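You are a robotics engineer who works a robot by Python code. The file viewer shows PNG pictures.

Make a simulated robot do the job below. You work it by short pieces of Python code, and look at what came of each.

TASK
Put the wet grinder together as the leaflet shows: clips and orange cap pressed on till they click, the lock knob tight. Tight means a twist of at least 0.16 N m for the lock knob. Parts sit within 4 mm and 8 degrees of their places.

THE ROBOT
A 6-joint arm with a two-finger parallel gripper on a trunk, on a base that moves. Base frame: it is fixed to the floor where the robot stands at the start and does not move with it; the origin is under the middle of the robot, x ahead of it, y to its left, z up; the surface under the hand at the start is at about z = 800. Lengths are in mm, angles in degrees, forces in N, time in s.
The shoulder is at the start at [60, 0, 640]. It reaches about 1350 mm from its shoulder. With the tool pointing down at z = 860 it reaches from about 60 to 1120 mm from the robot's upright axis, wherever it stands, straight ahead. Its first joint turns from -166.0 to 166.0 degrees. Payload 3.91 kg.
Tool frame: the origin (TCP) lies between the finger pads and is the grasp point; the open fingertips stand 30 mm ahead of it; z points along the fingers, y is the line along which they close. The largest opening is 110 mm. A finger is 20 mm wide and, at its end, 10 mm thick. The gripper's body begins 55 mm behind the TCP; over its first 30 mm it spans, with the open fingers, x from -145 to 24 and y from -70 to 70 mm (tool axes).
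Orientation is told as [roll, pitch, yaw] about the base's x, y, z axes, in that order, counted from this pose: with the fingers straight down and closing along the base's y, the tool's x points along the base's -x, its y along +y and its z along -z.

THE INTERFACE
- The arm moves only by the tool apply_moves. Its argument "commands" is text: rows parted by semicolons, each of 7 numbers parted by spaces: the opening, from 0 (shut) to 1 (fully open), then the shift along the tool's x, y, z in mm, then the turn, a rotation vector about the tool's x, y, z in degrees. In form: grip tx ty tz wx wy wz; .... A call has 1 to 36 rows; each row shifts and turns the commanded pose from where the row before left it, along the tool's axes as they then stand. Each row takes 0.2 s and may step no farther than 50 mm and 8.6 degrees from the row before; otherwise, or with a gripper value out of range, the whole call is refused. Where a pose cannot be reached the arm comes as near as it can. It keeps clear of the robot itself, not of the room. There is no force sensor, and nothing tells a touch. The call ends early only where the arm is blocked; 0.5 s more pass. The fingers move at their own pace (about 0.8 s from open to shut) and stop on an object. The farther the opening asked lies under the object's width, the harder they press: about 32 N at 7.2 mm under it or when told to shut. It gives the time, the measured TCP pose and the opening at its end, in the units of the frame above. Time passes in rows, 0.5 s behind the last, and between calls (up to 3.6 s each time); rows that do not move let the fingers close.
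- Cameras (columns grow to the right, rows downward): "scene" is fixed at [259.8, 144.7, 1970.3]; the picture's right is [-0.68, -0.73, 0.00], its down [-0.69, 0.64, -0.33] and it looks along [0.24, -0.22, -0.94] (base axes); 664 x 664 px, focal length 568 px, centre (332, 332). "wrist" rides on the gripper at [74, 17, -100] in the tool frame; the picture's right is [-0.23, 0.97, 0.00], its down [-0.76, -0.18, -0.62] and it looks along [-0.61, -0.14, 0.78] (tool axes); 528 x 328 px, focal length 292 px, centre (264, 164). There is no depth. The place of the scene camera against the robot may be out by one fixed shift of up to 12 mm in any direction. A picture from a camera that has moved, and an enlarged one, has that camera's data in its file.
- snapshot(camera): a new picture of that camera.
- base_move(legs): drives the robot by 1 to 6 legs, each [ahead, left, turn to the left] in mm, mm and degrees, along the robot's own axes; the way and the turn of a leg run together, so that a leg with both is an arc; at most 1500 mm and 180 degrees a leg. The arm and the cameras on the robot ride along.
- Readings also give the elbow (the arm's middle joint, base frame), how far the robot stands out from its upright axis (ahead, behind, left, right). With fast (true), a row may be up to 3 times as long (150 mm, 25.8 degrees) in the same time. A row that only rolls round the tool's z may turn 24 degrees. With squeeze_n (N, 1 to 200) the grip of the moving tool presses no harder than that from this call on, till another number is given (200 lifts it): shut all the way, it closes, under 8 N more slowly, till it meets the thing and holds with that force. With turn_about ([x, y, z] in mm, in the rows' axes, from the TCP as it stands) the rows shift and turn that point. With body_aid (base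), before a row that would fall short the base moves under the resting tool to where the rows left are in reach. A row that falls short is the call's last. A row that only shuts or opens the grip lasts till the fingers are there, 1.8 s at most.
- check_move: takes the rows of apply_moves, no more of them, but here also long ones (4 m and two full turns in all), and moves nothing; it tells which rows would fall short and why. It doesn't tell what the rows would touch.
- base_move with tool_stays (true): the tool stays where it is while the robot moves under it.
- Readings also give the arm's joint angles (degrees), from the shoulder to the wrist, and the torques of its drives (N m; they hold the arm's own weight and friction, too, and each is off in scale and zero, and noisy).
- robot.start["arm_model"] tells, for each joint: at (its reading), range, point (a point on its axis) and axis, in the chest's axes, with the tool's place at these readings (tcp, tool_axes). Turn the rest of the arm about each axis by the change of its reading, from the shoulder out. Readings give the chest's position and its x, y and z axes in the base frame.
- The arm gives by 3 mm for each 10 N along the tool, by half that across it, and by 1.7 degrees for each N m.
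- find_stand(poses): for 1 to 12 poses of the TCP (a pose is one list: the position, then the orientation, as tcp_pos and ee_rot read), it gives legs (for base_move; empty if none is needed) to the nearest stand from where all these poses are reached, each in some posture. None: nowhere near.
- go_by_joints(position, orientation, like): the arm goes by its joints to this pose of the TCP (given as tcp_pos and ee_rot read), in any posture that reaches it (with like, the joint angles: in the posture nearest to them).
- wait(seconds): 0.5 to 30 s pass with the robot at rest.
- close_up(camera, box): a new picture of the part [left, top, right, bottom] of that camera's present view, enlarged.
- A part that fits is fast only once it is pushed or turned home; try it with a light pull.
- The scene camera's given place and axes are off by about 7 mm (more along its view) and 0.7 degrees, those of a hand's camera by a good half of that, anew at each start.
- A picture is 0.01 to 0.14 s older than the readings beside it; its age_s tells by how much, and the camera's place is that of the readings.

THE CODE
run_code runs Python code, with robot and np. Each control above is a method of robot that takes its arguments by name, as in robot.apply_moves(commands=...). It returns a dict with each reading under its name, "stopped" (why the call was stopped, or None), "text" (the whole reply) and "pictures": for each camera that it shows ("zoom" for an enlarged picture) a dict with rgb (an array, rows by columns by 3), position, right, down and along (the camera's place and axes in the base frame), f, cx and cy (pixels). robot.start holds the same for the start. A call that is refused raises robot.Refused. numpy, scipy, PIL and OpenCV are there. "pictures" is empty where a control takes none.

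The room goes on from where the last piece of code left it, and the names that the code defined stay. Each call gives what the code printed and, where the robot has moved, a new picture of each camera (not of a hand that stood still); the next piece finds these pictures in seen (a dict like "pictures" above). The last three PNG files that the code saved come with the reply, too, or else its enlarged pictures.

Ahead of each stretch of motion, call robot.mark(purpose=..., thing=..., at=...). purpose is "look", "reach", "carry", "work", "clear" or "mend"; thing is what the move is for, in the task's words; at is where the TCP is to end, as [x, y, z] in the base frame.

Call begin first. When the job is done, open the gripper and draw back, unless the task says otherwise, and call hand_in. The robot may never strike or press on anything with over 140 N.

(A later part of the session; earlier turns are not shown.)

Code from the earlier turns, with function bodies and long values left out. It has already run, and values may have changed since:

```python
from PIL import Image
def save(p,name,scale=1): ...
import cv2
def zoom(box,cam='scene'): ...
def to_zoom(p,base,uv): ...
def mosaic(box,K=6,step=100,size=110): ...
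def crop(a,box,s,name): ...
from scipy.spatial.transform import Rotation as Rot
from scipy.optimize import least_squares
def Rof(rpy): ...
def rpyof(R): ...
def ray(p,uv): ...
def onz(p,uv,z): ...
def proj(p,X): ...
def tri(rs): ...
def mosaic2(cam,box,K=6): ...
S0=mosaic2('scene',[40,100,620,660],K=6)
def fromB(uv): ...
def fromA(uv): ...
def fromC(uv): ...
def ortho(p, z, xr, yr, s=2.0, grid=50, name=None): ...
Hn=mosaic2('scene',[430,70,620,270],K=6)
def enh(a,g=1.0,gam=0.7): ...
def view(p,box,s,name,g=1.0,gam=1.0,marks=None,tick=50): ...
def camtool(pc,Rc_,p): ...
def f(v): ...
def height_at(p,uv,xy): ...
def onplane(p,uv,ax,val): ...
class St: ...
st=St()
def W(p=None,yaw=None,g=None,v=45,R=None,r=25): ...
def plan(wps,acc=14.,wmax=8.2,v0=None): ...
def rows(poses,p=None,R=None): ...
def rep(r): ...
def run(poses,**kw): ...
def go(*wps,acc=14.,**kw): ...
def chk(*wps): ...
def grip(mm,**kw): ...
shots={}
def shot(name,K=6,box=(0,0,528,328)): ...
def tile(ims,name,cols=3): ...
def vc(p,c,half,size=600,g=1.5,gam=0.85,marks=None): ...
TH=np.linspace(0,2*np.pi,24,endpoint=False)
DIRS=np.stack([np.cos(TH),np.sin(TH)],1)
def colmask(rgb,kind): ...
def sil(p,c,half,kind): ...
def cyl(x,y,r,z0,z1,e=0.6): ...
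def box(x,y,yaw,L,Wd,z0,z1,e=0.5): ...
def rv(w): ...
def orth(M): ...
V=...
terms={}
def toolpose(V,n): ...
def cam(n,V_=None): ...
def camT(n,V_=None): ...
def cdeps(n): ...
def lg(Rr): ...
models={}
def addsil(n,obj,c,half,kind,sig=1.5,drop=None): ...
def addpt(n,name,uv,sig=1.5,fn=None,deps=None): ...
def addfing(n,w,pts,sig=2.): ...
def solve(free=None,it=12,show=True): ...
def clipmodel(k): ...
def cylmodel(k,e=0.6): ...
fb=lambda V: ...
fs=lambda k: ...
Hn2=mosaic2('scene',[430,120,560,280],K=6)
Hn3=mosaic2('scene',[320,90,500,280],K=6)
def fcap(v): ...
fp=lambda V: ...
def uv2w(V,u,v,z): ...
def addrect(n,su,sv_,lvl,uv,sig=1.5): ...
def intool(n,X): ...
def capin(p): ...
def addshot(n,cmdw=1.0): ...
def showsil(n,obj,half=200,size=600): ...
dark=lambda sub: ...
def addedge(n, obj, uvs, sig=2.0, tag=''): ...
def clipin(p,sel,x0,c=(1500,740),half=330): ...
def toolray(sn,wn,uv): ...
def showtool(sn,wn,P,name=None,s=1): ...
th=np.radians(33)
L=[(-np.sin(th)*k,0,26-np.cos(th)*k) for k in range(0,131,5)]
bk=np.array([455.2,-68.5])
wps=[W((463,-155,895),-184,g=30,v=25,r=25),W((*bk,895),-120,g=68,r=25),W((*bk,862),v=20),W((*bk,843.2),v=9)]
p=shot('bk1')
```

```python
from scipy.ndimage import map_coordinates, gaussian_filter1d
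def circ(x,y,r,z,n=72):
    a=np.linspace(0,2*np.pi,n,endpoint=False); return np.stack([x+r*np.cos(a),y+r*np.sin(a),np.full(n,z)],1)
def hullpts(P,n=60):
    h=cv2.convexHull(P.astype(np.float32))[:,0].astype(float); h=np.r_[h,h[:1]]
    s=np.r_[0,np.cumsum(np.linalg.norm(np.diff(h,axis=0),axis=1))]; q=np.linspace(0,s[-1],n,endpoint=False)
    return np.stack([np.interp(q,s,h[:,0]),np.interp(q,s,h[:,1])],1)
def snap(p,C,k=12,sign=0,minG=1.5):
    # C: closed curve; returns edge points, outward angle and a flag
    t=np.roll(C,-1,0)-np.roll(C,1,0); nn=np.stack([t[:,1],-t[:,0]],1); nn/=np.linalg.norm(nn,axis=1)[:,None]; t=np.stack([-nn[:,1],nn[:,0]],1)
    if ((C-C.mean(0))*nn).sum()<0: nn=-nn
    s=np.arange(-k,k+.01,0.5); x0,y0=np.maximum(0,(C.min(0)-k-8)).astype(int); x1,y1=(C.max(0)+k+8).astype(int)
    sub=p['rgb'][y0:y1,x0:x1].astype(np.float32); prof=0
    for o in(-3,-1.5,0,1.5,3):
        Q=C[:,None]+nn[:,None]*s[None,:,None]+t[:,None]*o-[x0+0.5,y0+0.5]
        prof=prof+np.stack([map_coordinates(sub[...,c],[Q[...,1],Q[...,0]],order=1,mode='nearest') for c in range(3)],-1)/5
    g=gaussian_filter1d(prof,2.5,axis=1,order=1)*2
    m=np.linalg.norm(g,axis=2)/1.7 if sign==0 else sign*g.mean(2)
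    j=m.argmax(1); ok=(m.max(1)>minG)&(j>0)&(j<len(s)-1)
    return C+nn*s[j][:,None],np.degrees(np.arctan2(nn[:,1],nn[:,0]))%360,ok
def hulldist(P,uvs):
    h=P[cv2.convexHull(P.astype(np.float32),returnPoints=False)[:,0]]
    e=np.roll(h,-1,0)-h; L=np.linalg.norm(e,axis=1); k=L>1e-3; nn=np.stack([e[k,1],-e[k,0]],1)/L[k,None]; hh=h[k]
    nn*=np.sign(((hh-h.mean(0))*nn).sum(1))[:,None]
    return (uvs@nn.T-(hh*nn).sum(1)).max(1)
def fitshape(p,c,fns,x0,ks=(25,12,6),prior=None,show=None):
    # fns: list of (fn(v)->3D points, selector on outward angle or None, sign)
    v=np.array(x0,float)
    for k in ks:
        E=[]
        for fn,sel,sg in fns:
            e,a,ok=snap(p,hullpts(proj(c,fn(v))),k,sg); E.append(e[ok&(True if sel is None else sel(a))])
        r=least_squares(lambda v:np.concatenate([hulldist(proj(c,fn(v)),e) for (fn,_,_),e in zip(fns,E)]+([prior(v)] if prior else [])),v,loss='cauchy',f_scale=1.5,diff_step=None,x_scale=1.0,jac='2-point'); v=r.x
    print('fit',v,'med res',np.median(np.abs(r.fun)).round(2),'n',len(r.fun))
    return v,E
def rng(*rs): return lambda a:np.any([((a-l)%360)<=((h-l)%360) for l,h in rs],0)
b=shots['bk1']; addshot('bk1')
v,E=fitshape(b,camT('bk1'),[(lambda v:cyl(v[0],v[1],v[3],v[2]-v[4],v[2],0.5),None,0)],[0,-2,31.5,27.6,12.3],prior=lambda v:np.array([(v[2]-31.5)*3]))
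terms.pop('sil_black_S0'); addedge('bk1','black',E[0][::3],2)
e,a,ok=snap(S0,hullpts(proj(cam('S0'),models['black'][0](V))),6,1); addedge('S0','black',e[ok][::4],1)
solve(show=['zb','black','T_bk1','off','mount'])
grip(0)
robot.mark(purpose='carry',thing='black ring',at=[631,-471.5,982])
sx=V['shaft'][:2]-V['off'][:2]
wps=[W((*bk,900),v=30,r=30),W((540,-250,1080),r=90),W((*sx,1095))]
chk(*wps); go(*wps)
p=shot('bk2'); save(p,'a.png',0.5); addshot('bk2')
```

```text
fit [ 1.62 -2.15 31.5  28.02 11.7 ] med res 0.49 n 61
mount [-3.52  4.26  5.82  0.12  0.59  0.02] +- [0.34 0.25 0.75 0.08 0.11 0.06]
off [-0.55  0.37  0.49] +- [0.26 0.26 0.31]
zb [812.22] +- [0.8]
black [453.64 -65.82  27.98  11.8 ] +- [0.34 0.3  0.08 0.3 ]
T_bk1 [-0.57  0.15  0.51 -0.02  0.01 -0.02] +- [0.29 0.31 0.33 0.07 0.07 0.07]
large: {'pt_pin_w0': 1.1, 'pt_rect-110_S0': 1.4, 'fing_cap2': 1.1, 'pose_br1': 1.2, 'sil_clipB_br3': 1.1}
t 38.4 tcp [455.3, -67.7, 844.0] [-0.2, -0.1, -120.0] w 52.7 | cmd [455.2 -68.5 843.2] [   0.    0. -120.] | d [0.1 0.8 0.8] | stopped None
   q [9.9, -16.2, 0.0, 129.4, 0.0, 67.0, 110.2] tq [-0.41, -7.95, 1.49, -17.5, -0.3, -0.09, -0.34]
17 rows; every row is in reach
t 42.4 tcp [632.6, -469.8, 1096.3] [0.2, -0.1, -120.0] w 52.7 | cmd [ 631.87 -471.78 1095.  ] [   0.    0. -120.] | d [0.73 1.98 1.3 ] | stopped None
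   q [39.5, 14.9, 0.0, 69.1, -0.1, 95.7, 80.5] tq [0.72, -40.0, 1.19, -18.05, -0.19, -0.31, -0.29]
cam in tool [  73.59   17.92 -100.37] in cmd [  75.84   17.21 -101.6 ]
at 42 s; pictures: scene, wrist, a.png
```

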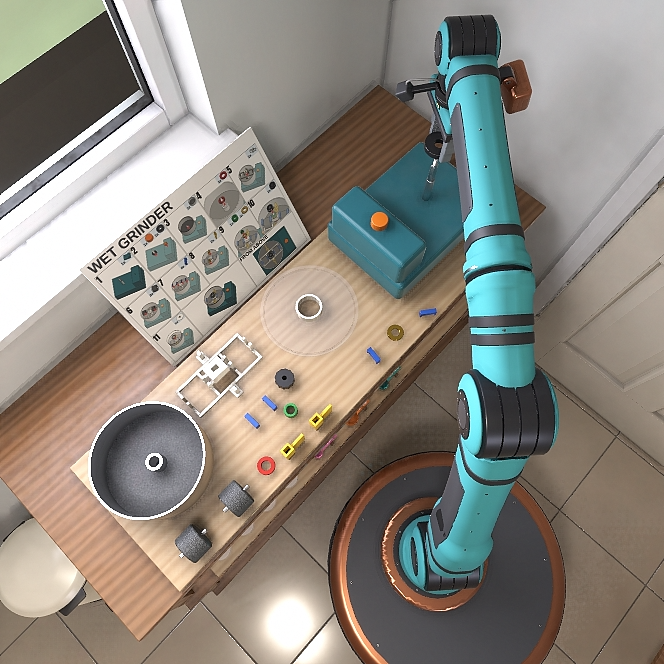

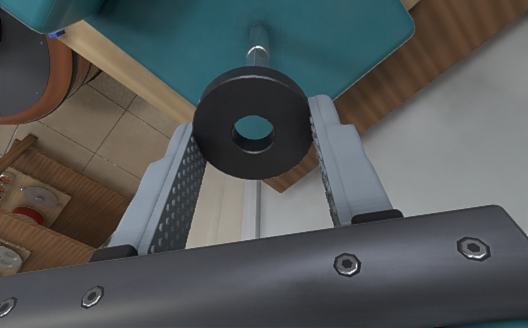

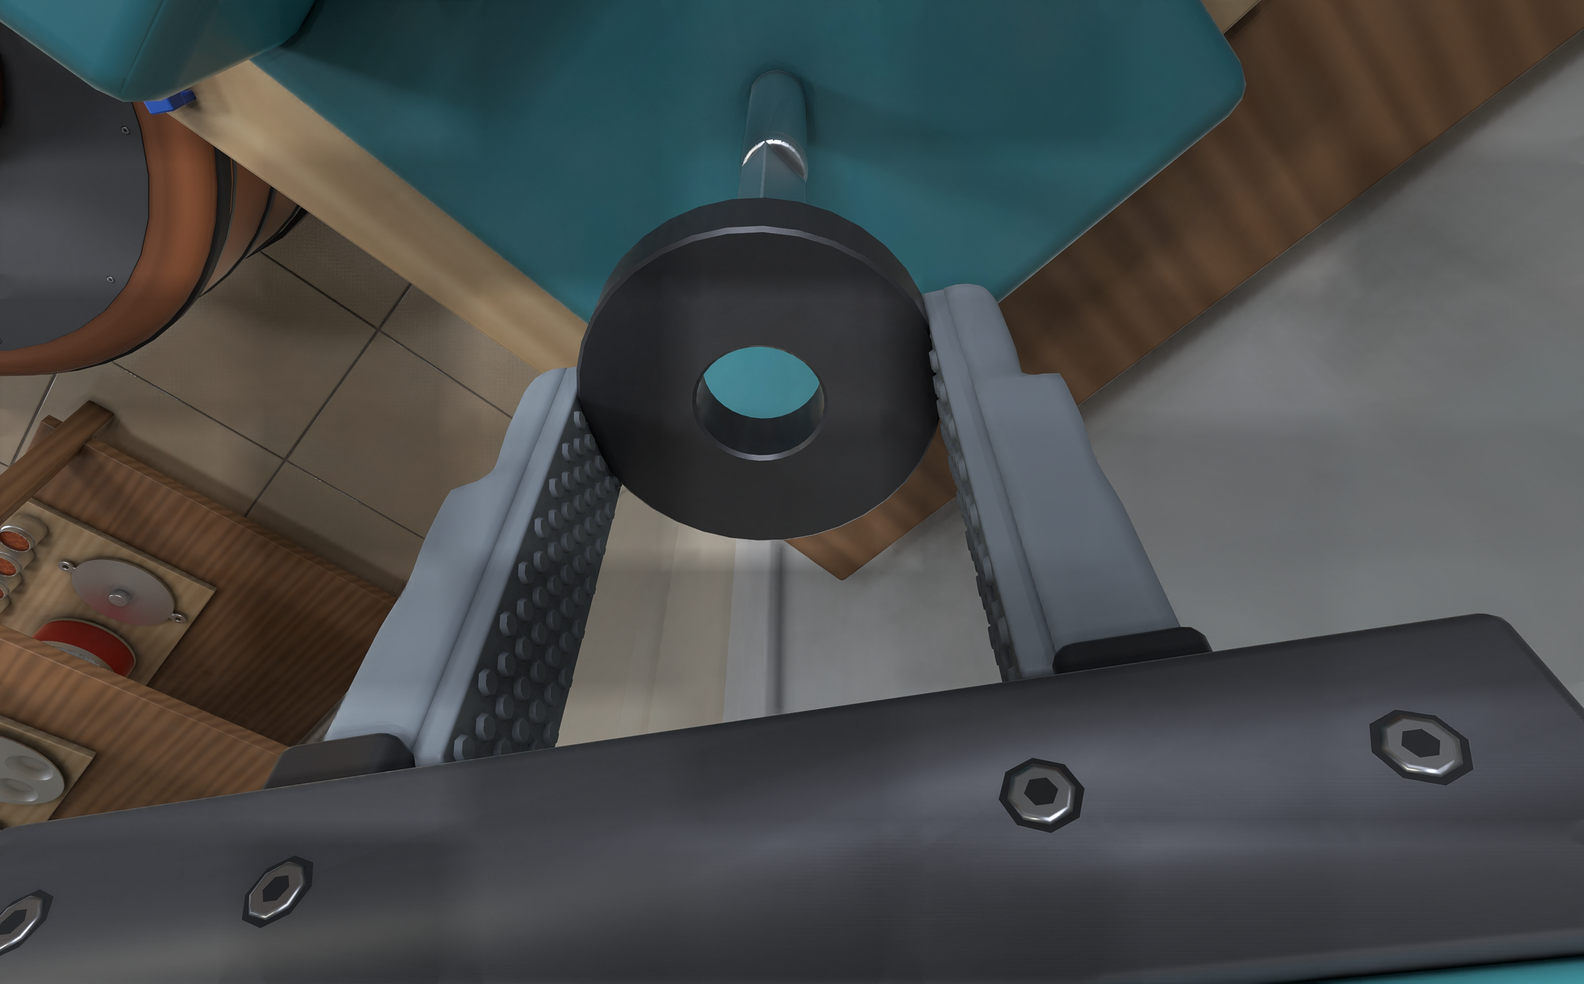

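```python
b=shots['bk2']
vr,E=fitshape(b,camT('bk2'),[(lambda v:cyl(v[0],v[1],27.98,v[2]-11.8,v[2],0.5),rng((200,340),(40,130)),0),(lambda v:circ(v[0],v[1],v[3],v[2]-11.8),None,0)],[1.6,0,31.5,10.1],ks=(12,6,4))
P=[uv2w(V,su*V['rect'][1],sv_*V['rect'][2],V['shaft'][3]) for su,sv_ in[(1,1),(-1,1),(1,-1)]]
mk=np.r_[proj(cam('bk2'),P),proj(cam('bk2'),circ(*V['shaft'][:2],8.6,V['shaft'][2],24))]
tile([vc(b,(1552,265),140,900,marks=mk),vc(b,(1520,740),380,900,marks=np.r_[E[0],E[1]])],'a.png',2)
```

```text
fit [ 2.    0.1  31.88  9.82] med res 0.53 n 97
crop origin (1412, 125) scale 3.2142857142857144
crop origin (1140, 360) scale 1.1842105263157894
at 42 s; pictures: a.png
```

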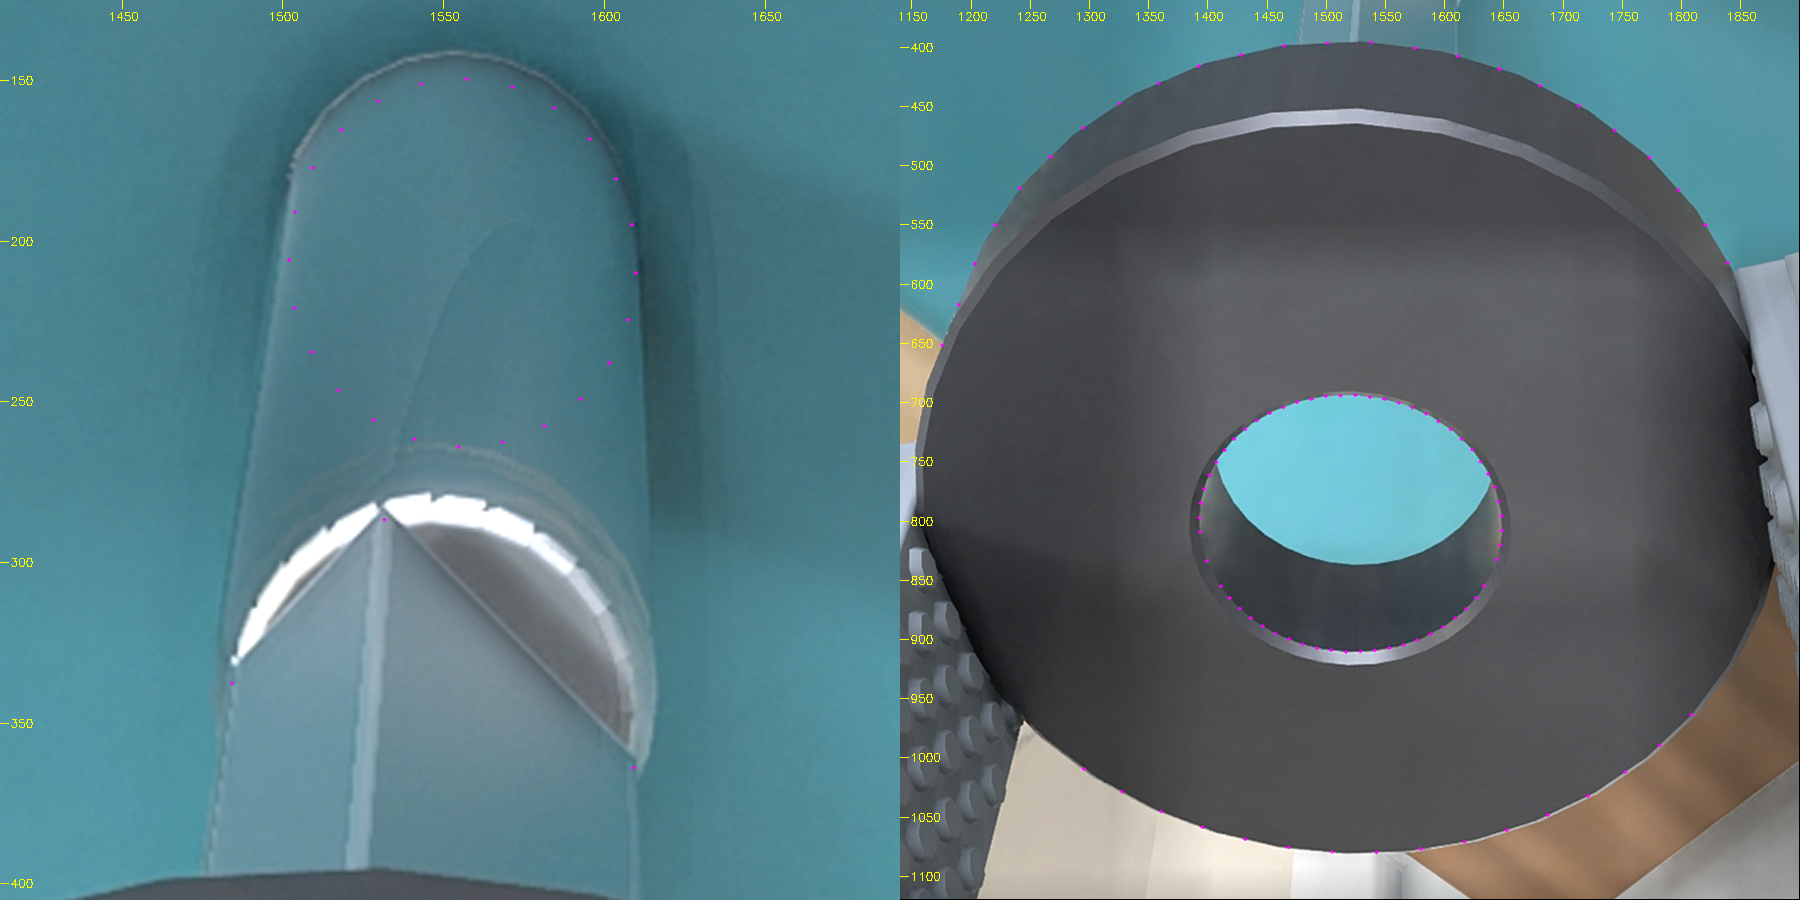

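```python
addrect('bk2',1,1,0,(1530.5,283));addrect('bk2',-1,1,0,(1484.5,332));addrect('bk2',1,-1,0,(1610,361))
V['rsh']=np.array([8.7]); models['shfoot']=(lambda V:circ(*V['shaft'][:2],V['rsh'][0],V['shaft'][2]),['shaft','rsh'])
for k in['pt_shf_S0','pt_shf_w0','pt_shf_pin1']: terms.pop(k)
addedge('bk2','shfoot',[(1504,172),(1512,160),(1530,146.5),(1554,141),(1578,146),(1597,163),(1608,187)],1.2)
addedge('pin1','shfoot',[(2102,850),(2106,834),(2116,820),(2135,809),(2157,804),(2178,808),(2194,821)],1.2)
addedge('w0','shfoot',[(1495,1015),(1500,1002),(1512,991),(1530,986),(1548,991),(1560,1001),(1564.5,1012)],1.2)
addedge('S0','shfoot',[(2289.5,586),(2293,597),(2302,604),(2314,607),(2326,604),(2335,596)],1)
solve(show=['zb','shaft','rsh','rect','T_bk2','off','mount'])
e=intool('bk2',[*V['shaft'][:2],V['shaft'][3]]); print('shoulder in tool',e,'top',intool('bk2',[*V['shaft'][:2],V['shaft'][4]]))
d=st.R@np.r_[e[:2]-vr[:2],0]; xy=st.p[:2]+d[:2]; print(xy)
```

```text
mount [-3.22  4.08  5.92  0.06  0.47 -0.01] +- [0.28 0.21 0.74 0.06 0.09 0.06]
off [-0.39  0.46  0.6 ] +- [0.24 0.25 0.29]
zb [812.37] +- [0.79]
shaft [ 631.46 -471.22  893.03  962.69 1030.52] +- [0.3  0.28 0.88 0.83 0.91]
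rect [   2.5     4.38    6.93 1009.44] +- [0.53 0.07 0.08 0.82]
T_bk2 [-0.13  0.42  0.91 -0.12 -0.04 -0.  ] +- [0.3  0.29 0.41 0.06 0.06 0.07]
rsh [8.99] +- [0.1]
large: {'pt_pin_w0': 1.4, 'pt_rect-110_S0': 1.2, 'fing_cap2': 1.1, 'pose_br1': 1.2, 'sil_clipB_br3': 1.1}
shoulder in tool [  0.18  -0.52 133.23] top [ 0.08 -0.41 65.4 ]
[ 630.42 -473.04]
at 42 s; pictures: none, as the robot has not moved
```

```python
go(W((*xy,1070),v=20),W((*xy,1048),v=14),W((*xy,1034),v=7),W((*xy,1000),v=18),W((*xy,979.5),v=6))
p=shot('bk3'); save(p,'a.png',0.5)
```

```text
t 45.2 tcp [630.1, -472.3, 980.5] [0.3, -0.1, -120.0] w 52.7 | cmd [ 630.42 -473.04  979.5 ] [   0.    0. -120.] | d [-0.32  0.74  1.  ] | stopped None
   q [39.7, 13.8, 0.0, 82.7, 0.0, 83.1, 80.3] tq [0.77, -39.4, 0.67, -17.34, -0.36, 0.37, -0.31]
cam in tool [  73.42   17.39 -100.54] in cmd [  74.07   16.22 -101.5 ]
at 45 s; pictures: scene, wrist, a.png
```

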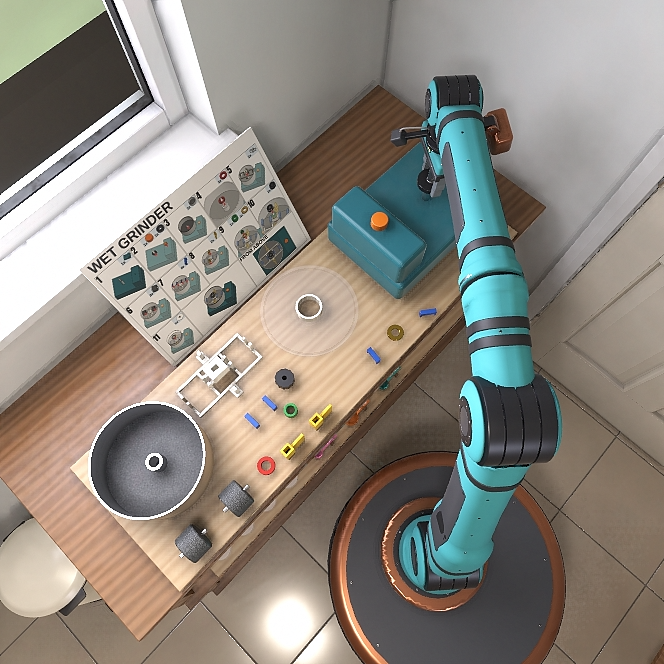

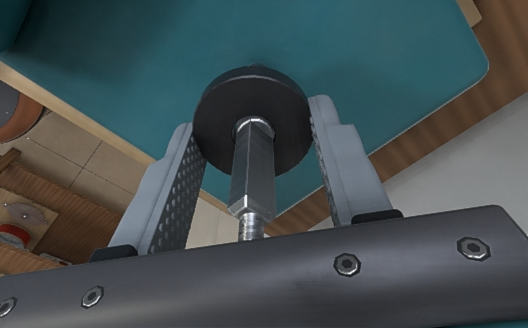

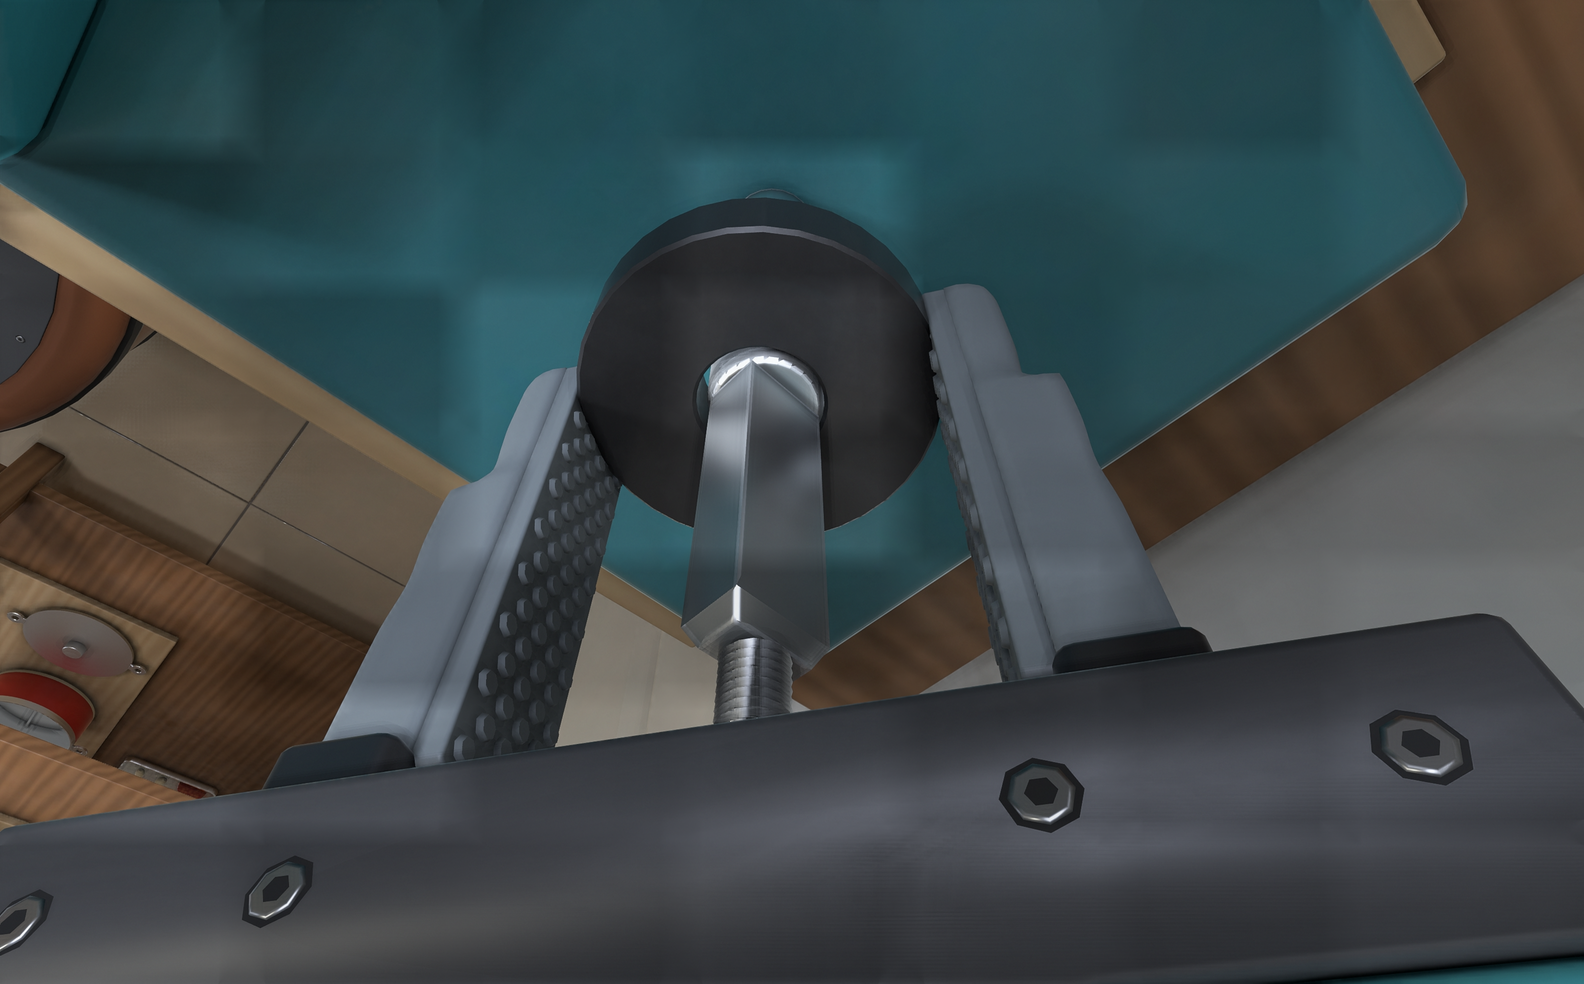

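```python
b=shots['bk3']; addshot('bk3')
tile([vc(b,(1510,1210),200,900),vc(b,(1530,790),130,900)],'a.png',2)
cS=cam('S0'); zb=V['zb'][0]
print(onz(cS,fromC((460,424)),914),onz(cS,fromC((505,430)),870))
fns=[(lambda v:circ(v[0],v[1],v[2],v[3],144),None,-1),
     (lambda v:circ(v[0],v[1],v[4],v[3],144),None,1),
     (lambda v:circ(v[0],v[1],v[2],zb,144),rng((-20,60)),0),
     (lambda v:circ(v[0],v[1],v[5],v[6]),None,-1),
     (lambda v:circ(v[0],v[1],v[7],v[6]),None,1),
     (lambda v:circ(v[0],v[1],v[4],v[8],144),rng((170,260)),1)]
c0=onz(cS,fromC((460,424)),912)
vd,E=fitshape(S0,cS,fns,[c0[0],c0[1],107,912,103,16,865,10,822],ks=(20,8,4))
mk=np.concatenate([proj(cS,f[0](vd))[::2] for f in fns])
Image.fromarray(vc(S0,fromC((485,424)),400,1400,g=1.1,gam=0.8,marks=mk)).save('b.png')
```

```text
crop origin (1310, 1010) scale 2.25
crop origin (1400, 660) scale 3.4615384615384617
[584.94 315.2  914.  ] [587.33 312.62 870.  ]
fit [594.14 315.99 108.46 893.05 104.34  16.63 847.59  10.8  782.66] med res 0.02 n 256
crop origin (265, 1764) scale 1.75
at 45 s; pictures: a.png, b.png
```

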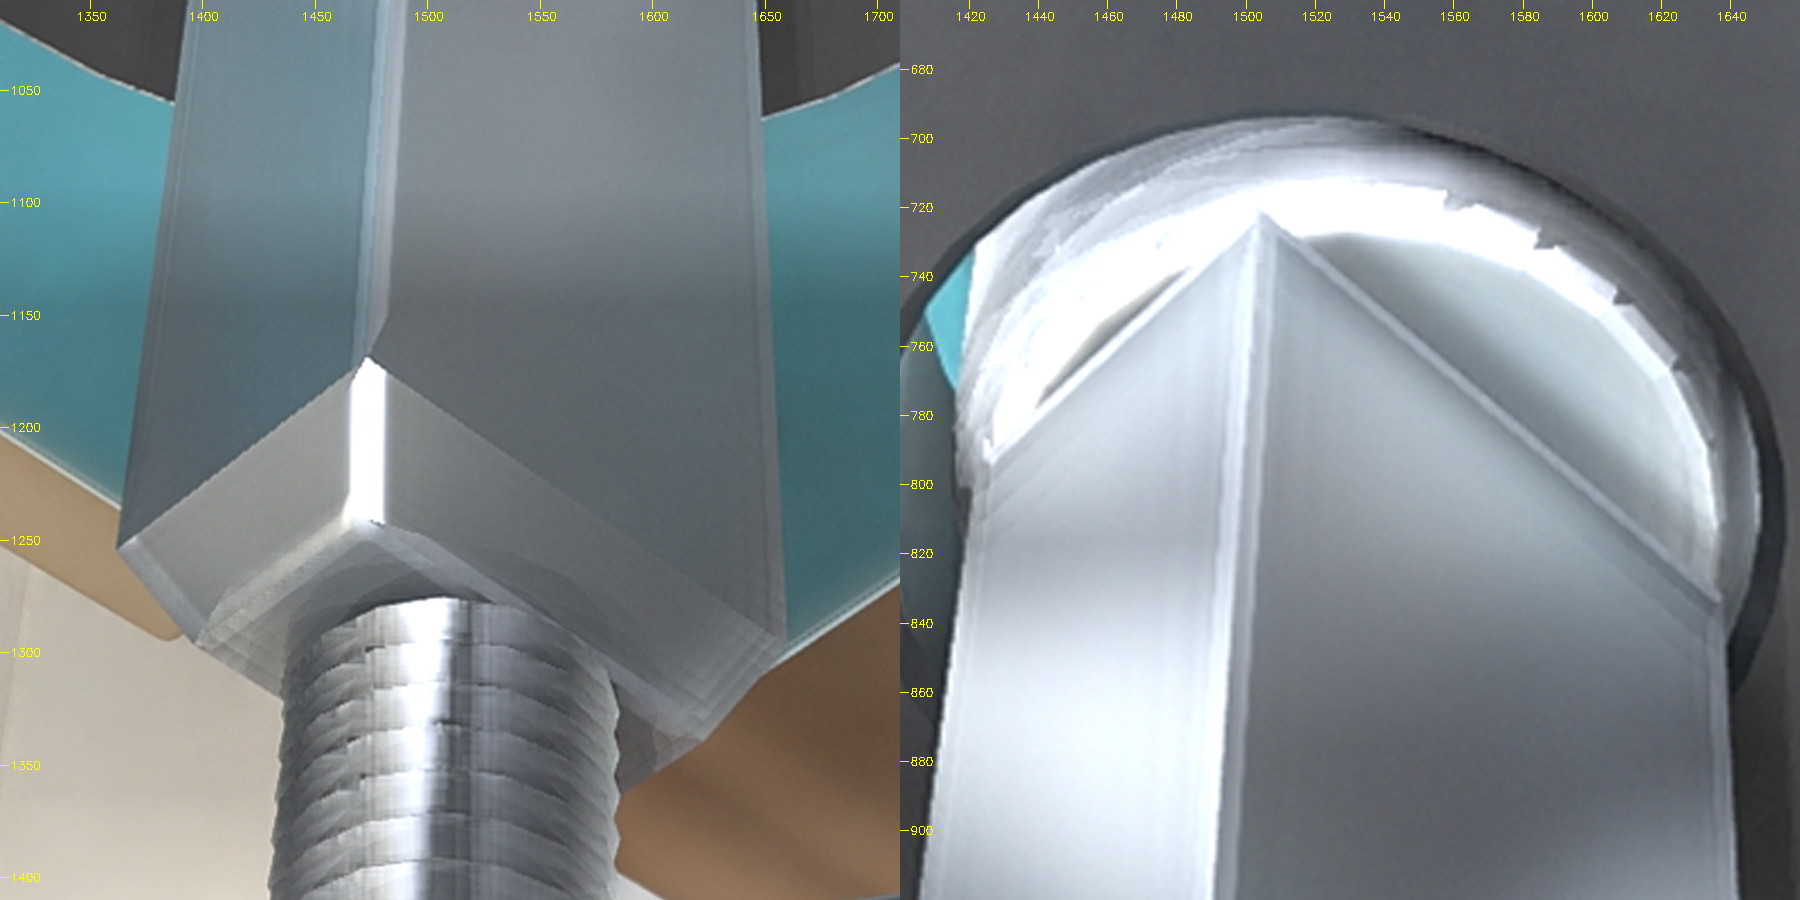

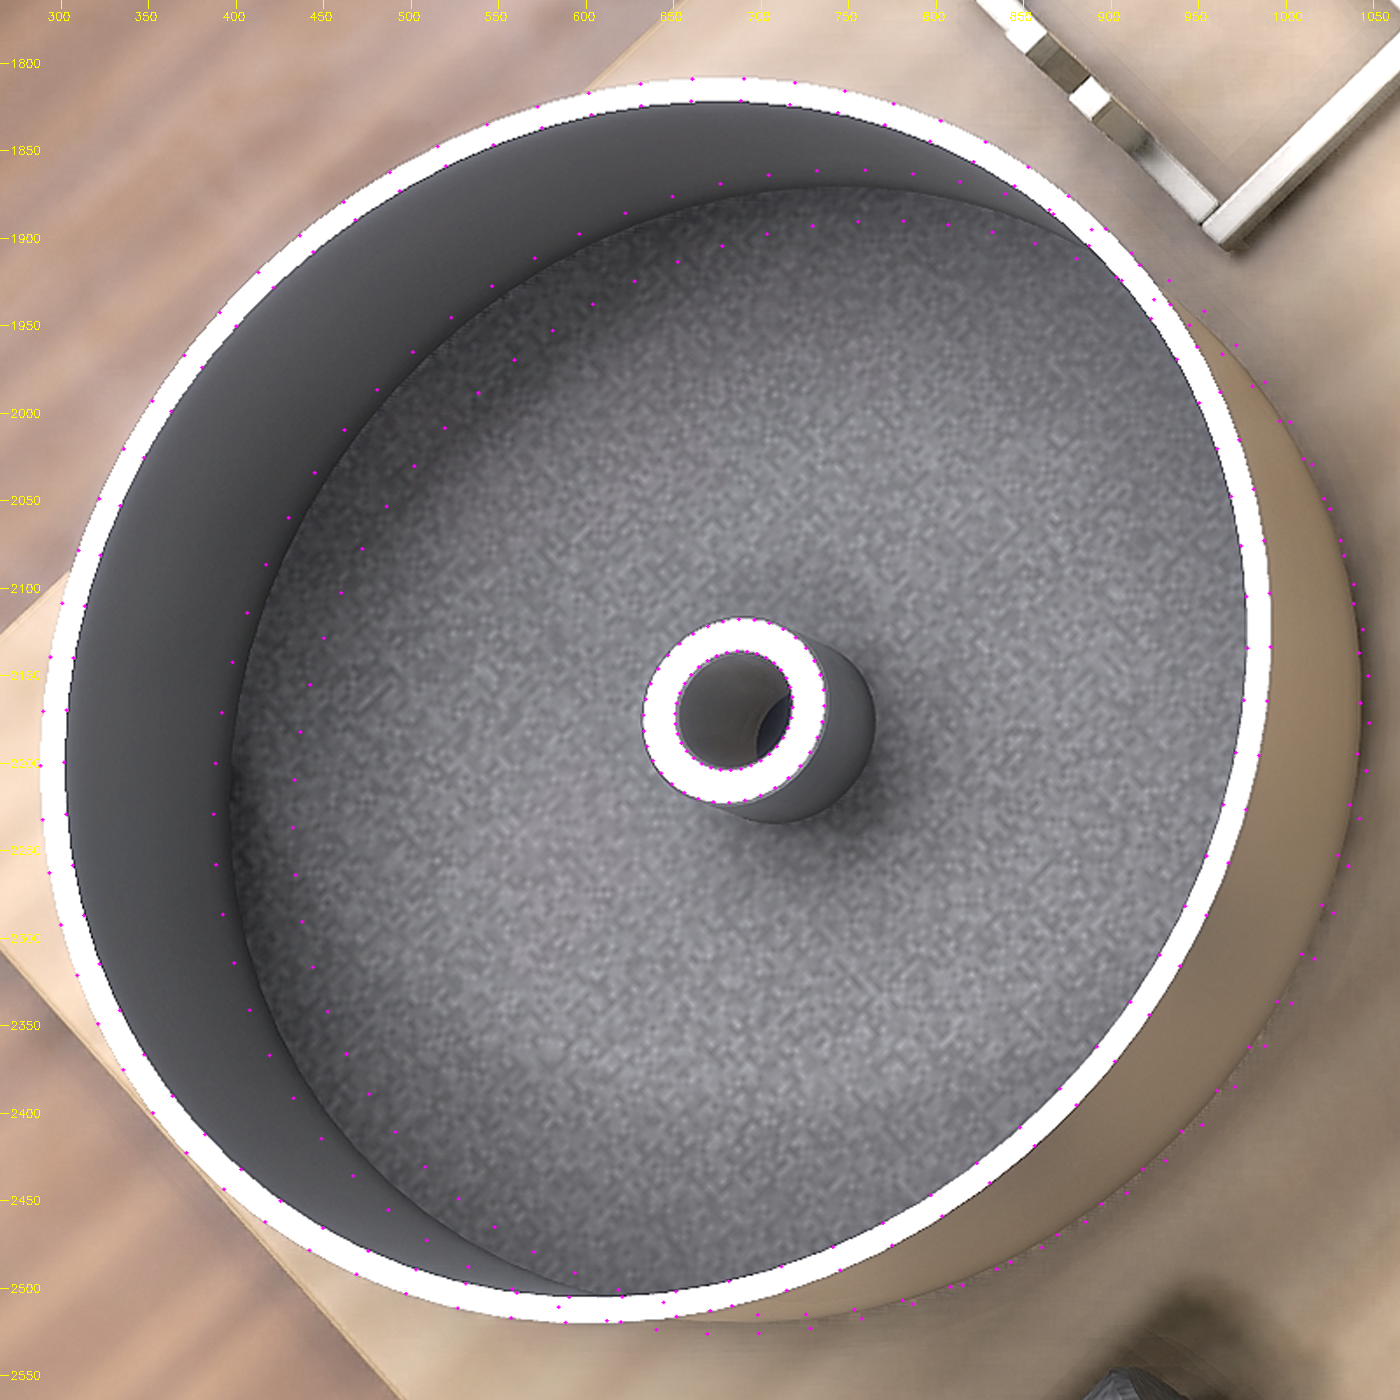

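```python
addrect('bk3',1,1,1,(1473,1169),2);addrect('bk3',-1,1,1,(1362,1254),2);addrect('bk3',1,-1,1,(1659,1296),2)
addrect('bk3',1,1,0,(1504,721),2);addrect('bk3',-1,1,0,(1423,795),2);addrect('bk3',1,-1,0,(1637,833),2)
addshot('bk3',0.5)
solve(show=['zb','shaft','rect','T_bk3','off','mount','scene'])
cS=cam('S0'); zb=V['zb'][0]
fns=[(lambda v:circ(v[0],v[1],v[2],v[3],144),None,-1),
     (lambda v:circ(v[0],v[1],v[4],v[3],144),None,1),
     (lambda v:circ(v[0],v[1],v[2],zb,144),rng((-20,50)),0),
     (lambda v:circ(v[0],v[1],v[5],v[6]),None,-1),
     (lambda v:circ(v[0],v[1],v[7],v[6]),None,1),
     (lambda v:circ(v[0],v[1],v[4],v[8],144),rng((130,270)),-1),
     (lambda v:circ(v[0],v[1],v[5],v[8]),rng((-30,90)),1)]
c0=onz(cS,fromC((460,424)),898)
vd,E=fitshape(S0,cS,fns,[592.7,315.2,108,898,104,16.5,853,10.8,822],ks=(8,4,3))
mk=np.concatenate([proj(cS,f[0](vd))[::2] for f in fns])
Image.fromarray(vc(S0,fromC((485,424)),400,1200,g=1.1,gam=0.8,marks=mk)).save('b.png')
```

```text
mount [-3.3   3.99  5.93  0.04  0.5  -0.03] +- [0.26 0.19 0.74 0.06 0.08 0.06]
scene [-0.23  9.38 -2.74 -0.27 -0.41 -0.19] +- [1.86 1.63 1.5  0.08 0.09 0.05]
off [-0.38  0.46  0.6 ] +- [0.23 0.24 0.28]
zb [812.31] +- [0.79]
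shaft [ 631.63 -471.25  892.8   962.5  1030.35] +- [0.26 0.26 0.85 0.8  0.89]
rect [   2.51    4.42    6.95 1009.28] +- [0.36 0.05 0.05 0.79]
T_bk3 [-1.01  0.23  1.08 -0.12 -0.16 -0.02] +- [0.32 0.29 0.38 0.09 0.09 0.1 ]
large: {'pt_pin_w0': 1.4, 'pt_rect-110_S0': 1.2, 'fing_cap2': 1.1, 'pose_br1': 1.2, 'sil_clipB_br3': 1.1}
fit [594.   316.03 108.46 893.06 104.38  16.72 847.6   10.79 814.45] med res 0.03 n 294
crop origin (265, 1764) scale 1.5
at 45 s; pictures: b.png
```

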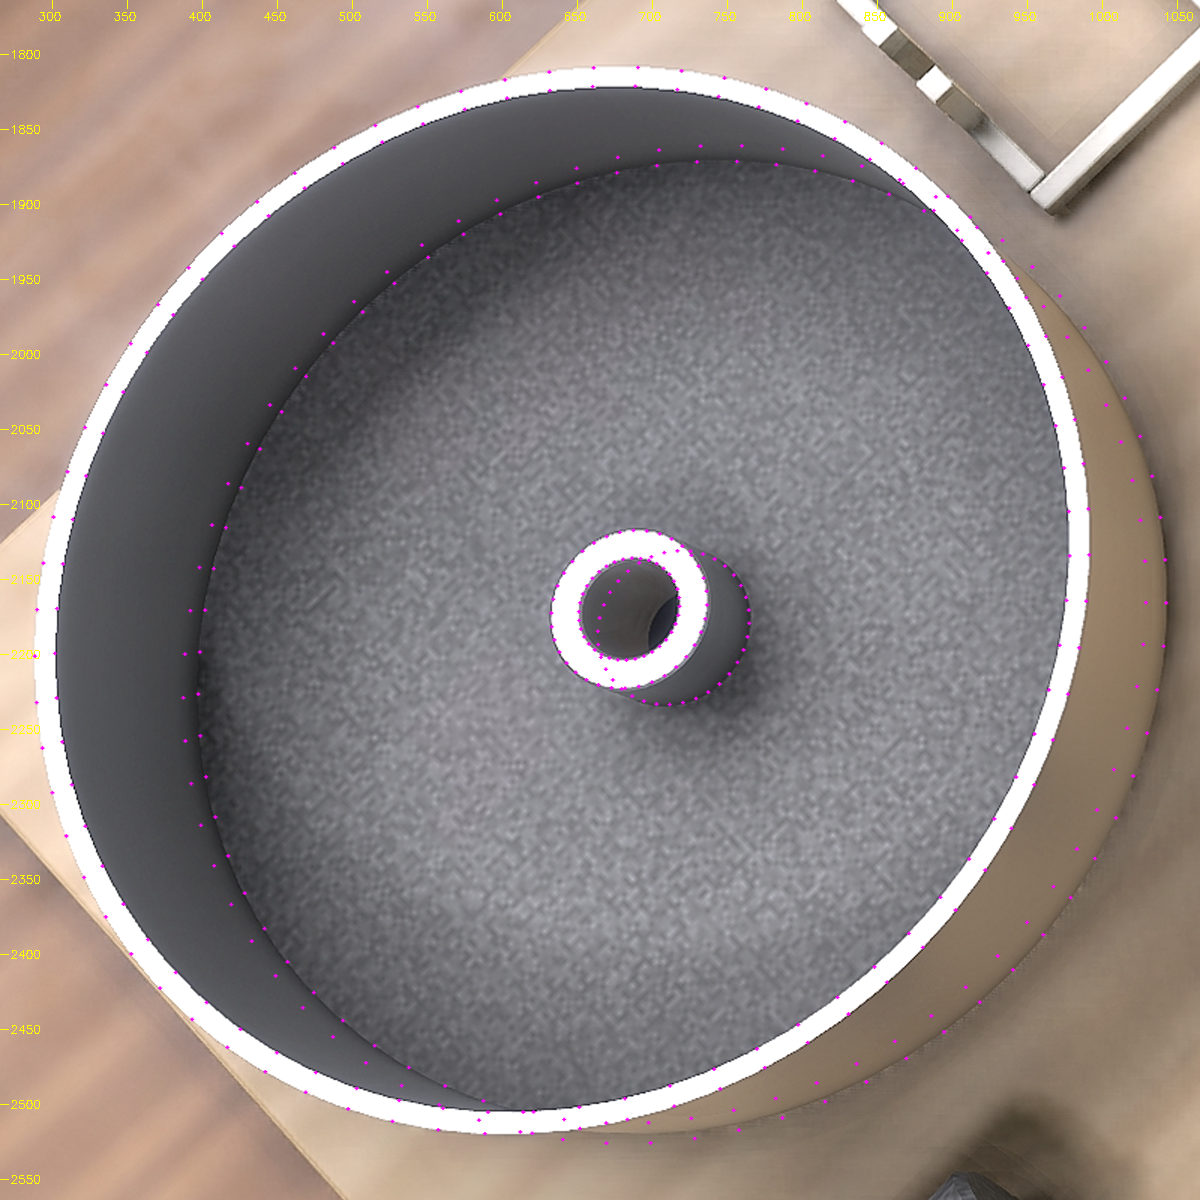

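```python
robot.mark(purpose='clear',thing='black ring',at=[*xy,1080])
grip(64)
robot.mark(purpose='reach',thing='drum',at=[591,314.5,875])
wps=[W((*xy,1085),v=30,r=25),W((600,150,1060),-95,g=56,r=120),W((591,314.5,965),-88,g=52)]
chk(*wps); go(*wps)
p=shot('dr1'); save(p,'a.png',0.5); addshot('dr1')
shots['S2']=mosaic2('scene',[330,130,530,350],K=6); save(shots['S2'],'b.png',0.8)
```

```text
t 46.5 tcp [629.0, -473.1, 980.8] [0.2, -0.1, -120.0] w 63.6 | cmd [ 630.42 -473.04  979.5 ] [   0.    0. -120.] | d [-1.42 -0.06  1.3 ] | stopped None
   q [39.7, 13.8, 0.0, 82.7, 0.0, 83.1, 80.3] tq [1.31, -39.61, 0.56, -18.4, -0.18, -0.18, -0.38]
25 rows; every row is in reach
t 52.9 tcp [590.0, 313.0, 963.4] [-0.1, -0.5, -88.0] w 51.4 | cmd [591.  314.5 965. ] [  0.   0. -88.] | d [-1.  -1.5 -1.6] | stopped None
   q [-30.8, 2.1, 0.0, 98.9, -0.3, 79.1, 118.8] tq [1.5, -26.9, 1.13, -18.49, -0.13, -0.11, -0.26]
cam in tool [  74.14   17.85 -100.98] in cmd [ 73.55  16.98 -98.7 ]
at 53 s; pictures: scene, wrist, a.png, b.png
```

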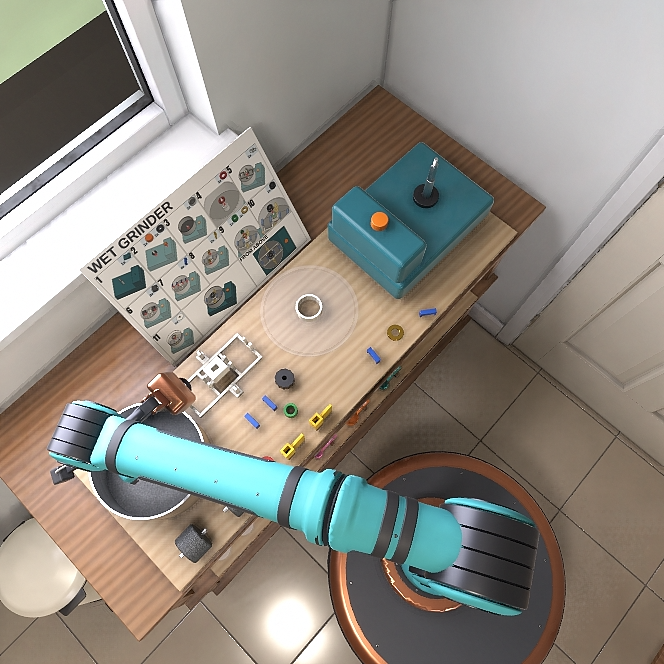

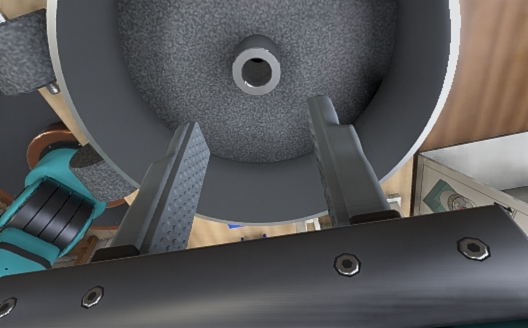

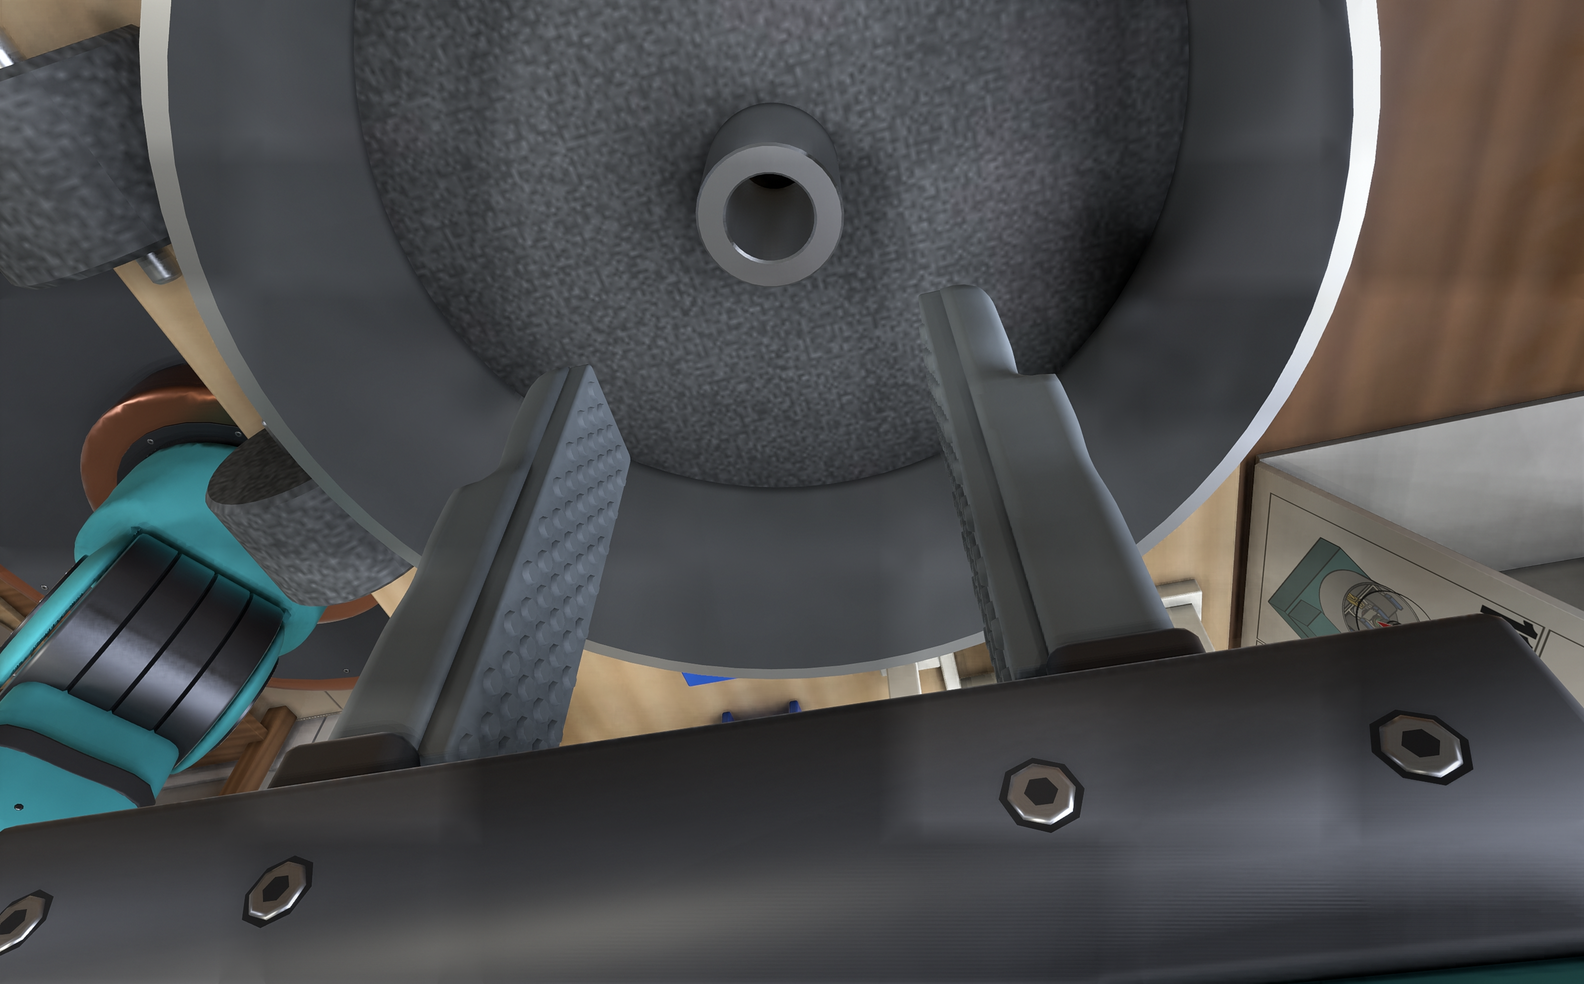

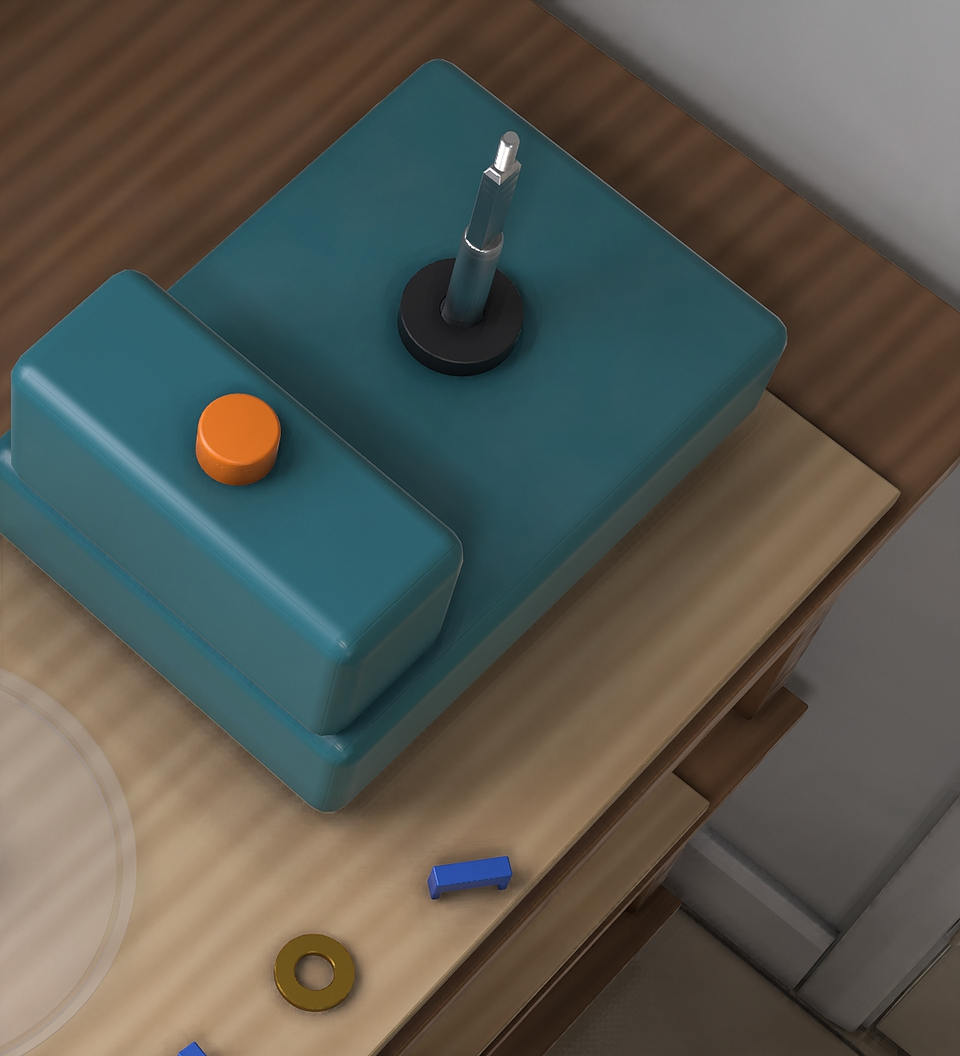

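```python
def autoedge(n,obj,k,sel=None,sign=0,sig=2.,npts=24,mask=None,minG=1.5):
    e,a,ok=snap(shots[n],hullpts(proj(cam(n),models[obj][0](V)),90),k,sign,minG)
    if sel is not None: ok&=sel(a)
    Hh,Ww=shots[n]['rgb'].shape[:2]; ok&=(e[:,0]>4)&(e[:,1]>4)&(e[:,0]<Ww-4)&(e[:,1]<Hh-4)
    if mask is not None: ok&=mask(e)
    e=e[ok]
    if len(e)==0: print('no edge',n,obj); return e
    e=e[::max(1,len(e)//npts)]; addedge(n,obj,e,sig*max(1,np.sqrt(len(e)/8))); return e
V['drum0']=np.array([591,314.5]); V['drum']=np.array([107.3,904,103.3,16.5,859,10.6,826.])  # Ro,zrim,Ri,rhub,zhub,rbore,zfloor
def drumm(k,pos,dz=lambda V:0,deps=[]):
    for nm,(ri,zi) in dict(ro=(0,1),ri=(2,1),ho=(3,4),hi=(5,4),fl=(2,6),hf=(3,6)).items():
        models[k+nm]=((lambda ri,zi:lambda V:circ(*pos(V),V['drum'][ri],V['drum'][zi]+dz(V),144 if ri in(0,2) else 72))(ri,zi),['drum']+deps)
drumm('d0',lambda V:V['drum0'],deps=['drum0'])
for nm,Ei in zip(['ro','ri',None,'ho','hi','fl','hf'],E):
    if nm: addedge('S0','d0'+nm,Ei[::4],1.2)
two=lambda L:2*np.array(L,float)
addedge('dr1','d0ho',two([(696.5,215),(770,287),(844,216),(770,142),(717,265),(822,266)]),2)
addedge('dr1','d0hi',two([(724,217),(770,262),(817,217),(770,172)]),2)
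addedge('dr1','d0ri',two([(168,60),(203,272),(330,497),(760,668),(1200,483),(1320,262),(1353,60)]),4)
addedge('dr1','d0fl',two([(353,40),(400,250),(775,488),(1140,255),(1192,50)]),4)
addedge('dr1','d0hf',two([(772,102),(730,119),(812,117)]),2)
solve(show=['drum0','drum'])
mk=[]
for nm,sel,sg in[('ro',None,-1),('ri',None,1),('fl',None,0)]:
    mk.append(autoedge('dr1','d0'+nm,8,sel,sg,2.5,mask=lambda e:~(((e[:,0]>800)&(e[:,0]<1280)|(e[:,0]>1820)&(e[:,0]<2330))&(e[:,1]>700))))
mk.append(autoedge('dr1','d0ho',5,None,-1,1.5));mk.append(autoedge('dr1','d0hi',5,None,1,1.5))
solve(show=['drum0','drum','T_dr1','scene','zb','off'])
print('hub top in tool',intool('dr1',[*V['drum0'],V['drum'][4]]))
view(shots['dr1'],(200,0,2900,1450),0.6,'a.png',1.3,0.9,np.concatenate([proj(cam('dr1'),models['d0'+nm][0](V)) for nm in['ro','ri','fl','ho','hi','hf']]),0);
```

```text
drum0 [589.73 314.32] +- [0.33 0.35]
drum [107.15 907.63 103.11  16.69 862.94  10.62 830.62] +- [0.14 0.94 0.13 0.07 0.96 0.08 1.01]
large: {'pt_pin_w0': 1.5, 'pt_rect-110_S0': 1.3, 'fing_cap2': 1.1, 'pose_br1': 1.3, 'sil_clipB_br3': 1.1, 'pose_dr1': 1.2, 'edge_d0ri_dr1': 3.2, 'edge_d0fl_dr1': 1.1}
scene [-0.71  8.65 -1.52 -0.22 -0.42 -0.18] +- [1.39 1.31 1.08 0.06 0.07 0.03]
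off [-0.44  0.23  0.37] +- [0.22 0.22 0.27]
zb [812.17] +- [0.78]
T_dr1 [-0.56 -0.34 -0.52 -0.14  0.05  0.  ] +- [0.3  0.33 0.43 0.07 0.06 0.07]
drum0 [589.61 314.35] +- [0.32 0.34]
drum [107.13 907.67 103.1   16.63 862.61  10.51 830.56] +- [0.13 0.91 0.12 0.05 0.93 0.05 0.96]
large: {'pt_pin_w0': 1.5, 'pt_rect-110_S0': 1.3, 'fing_cap2': 1.1, 'pose_br1': 1.3, 'sil_clipB_br3': 1.1, 'pose_dr1': 1.2}
hub top in tool [  0.45  -0.73 101.86]
at 53 s; pictures: a.png
```

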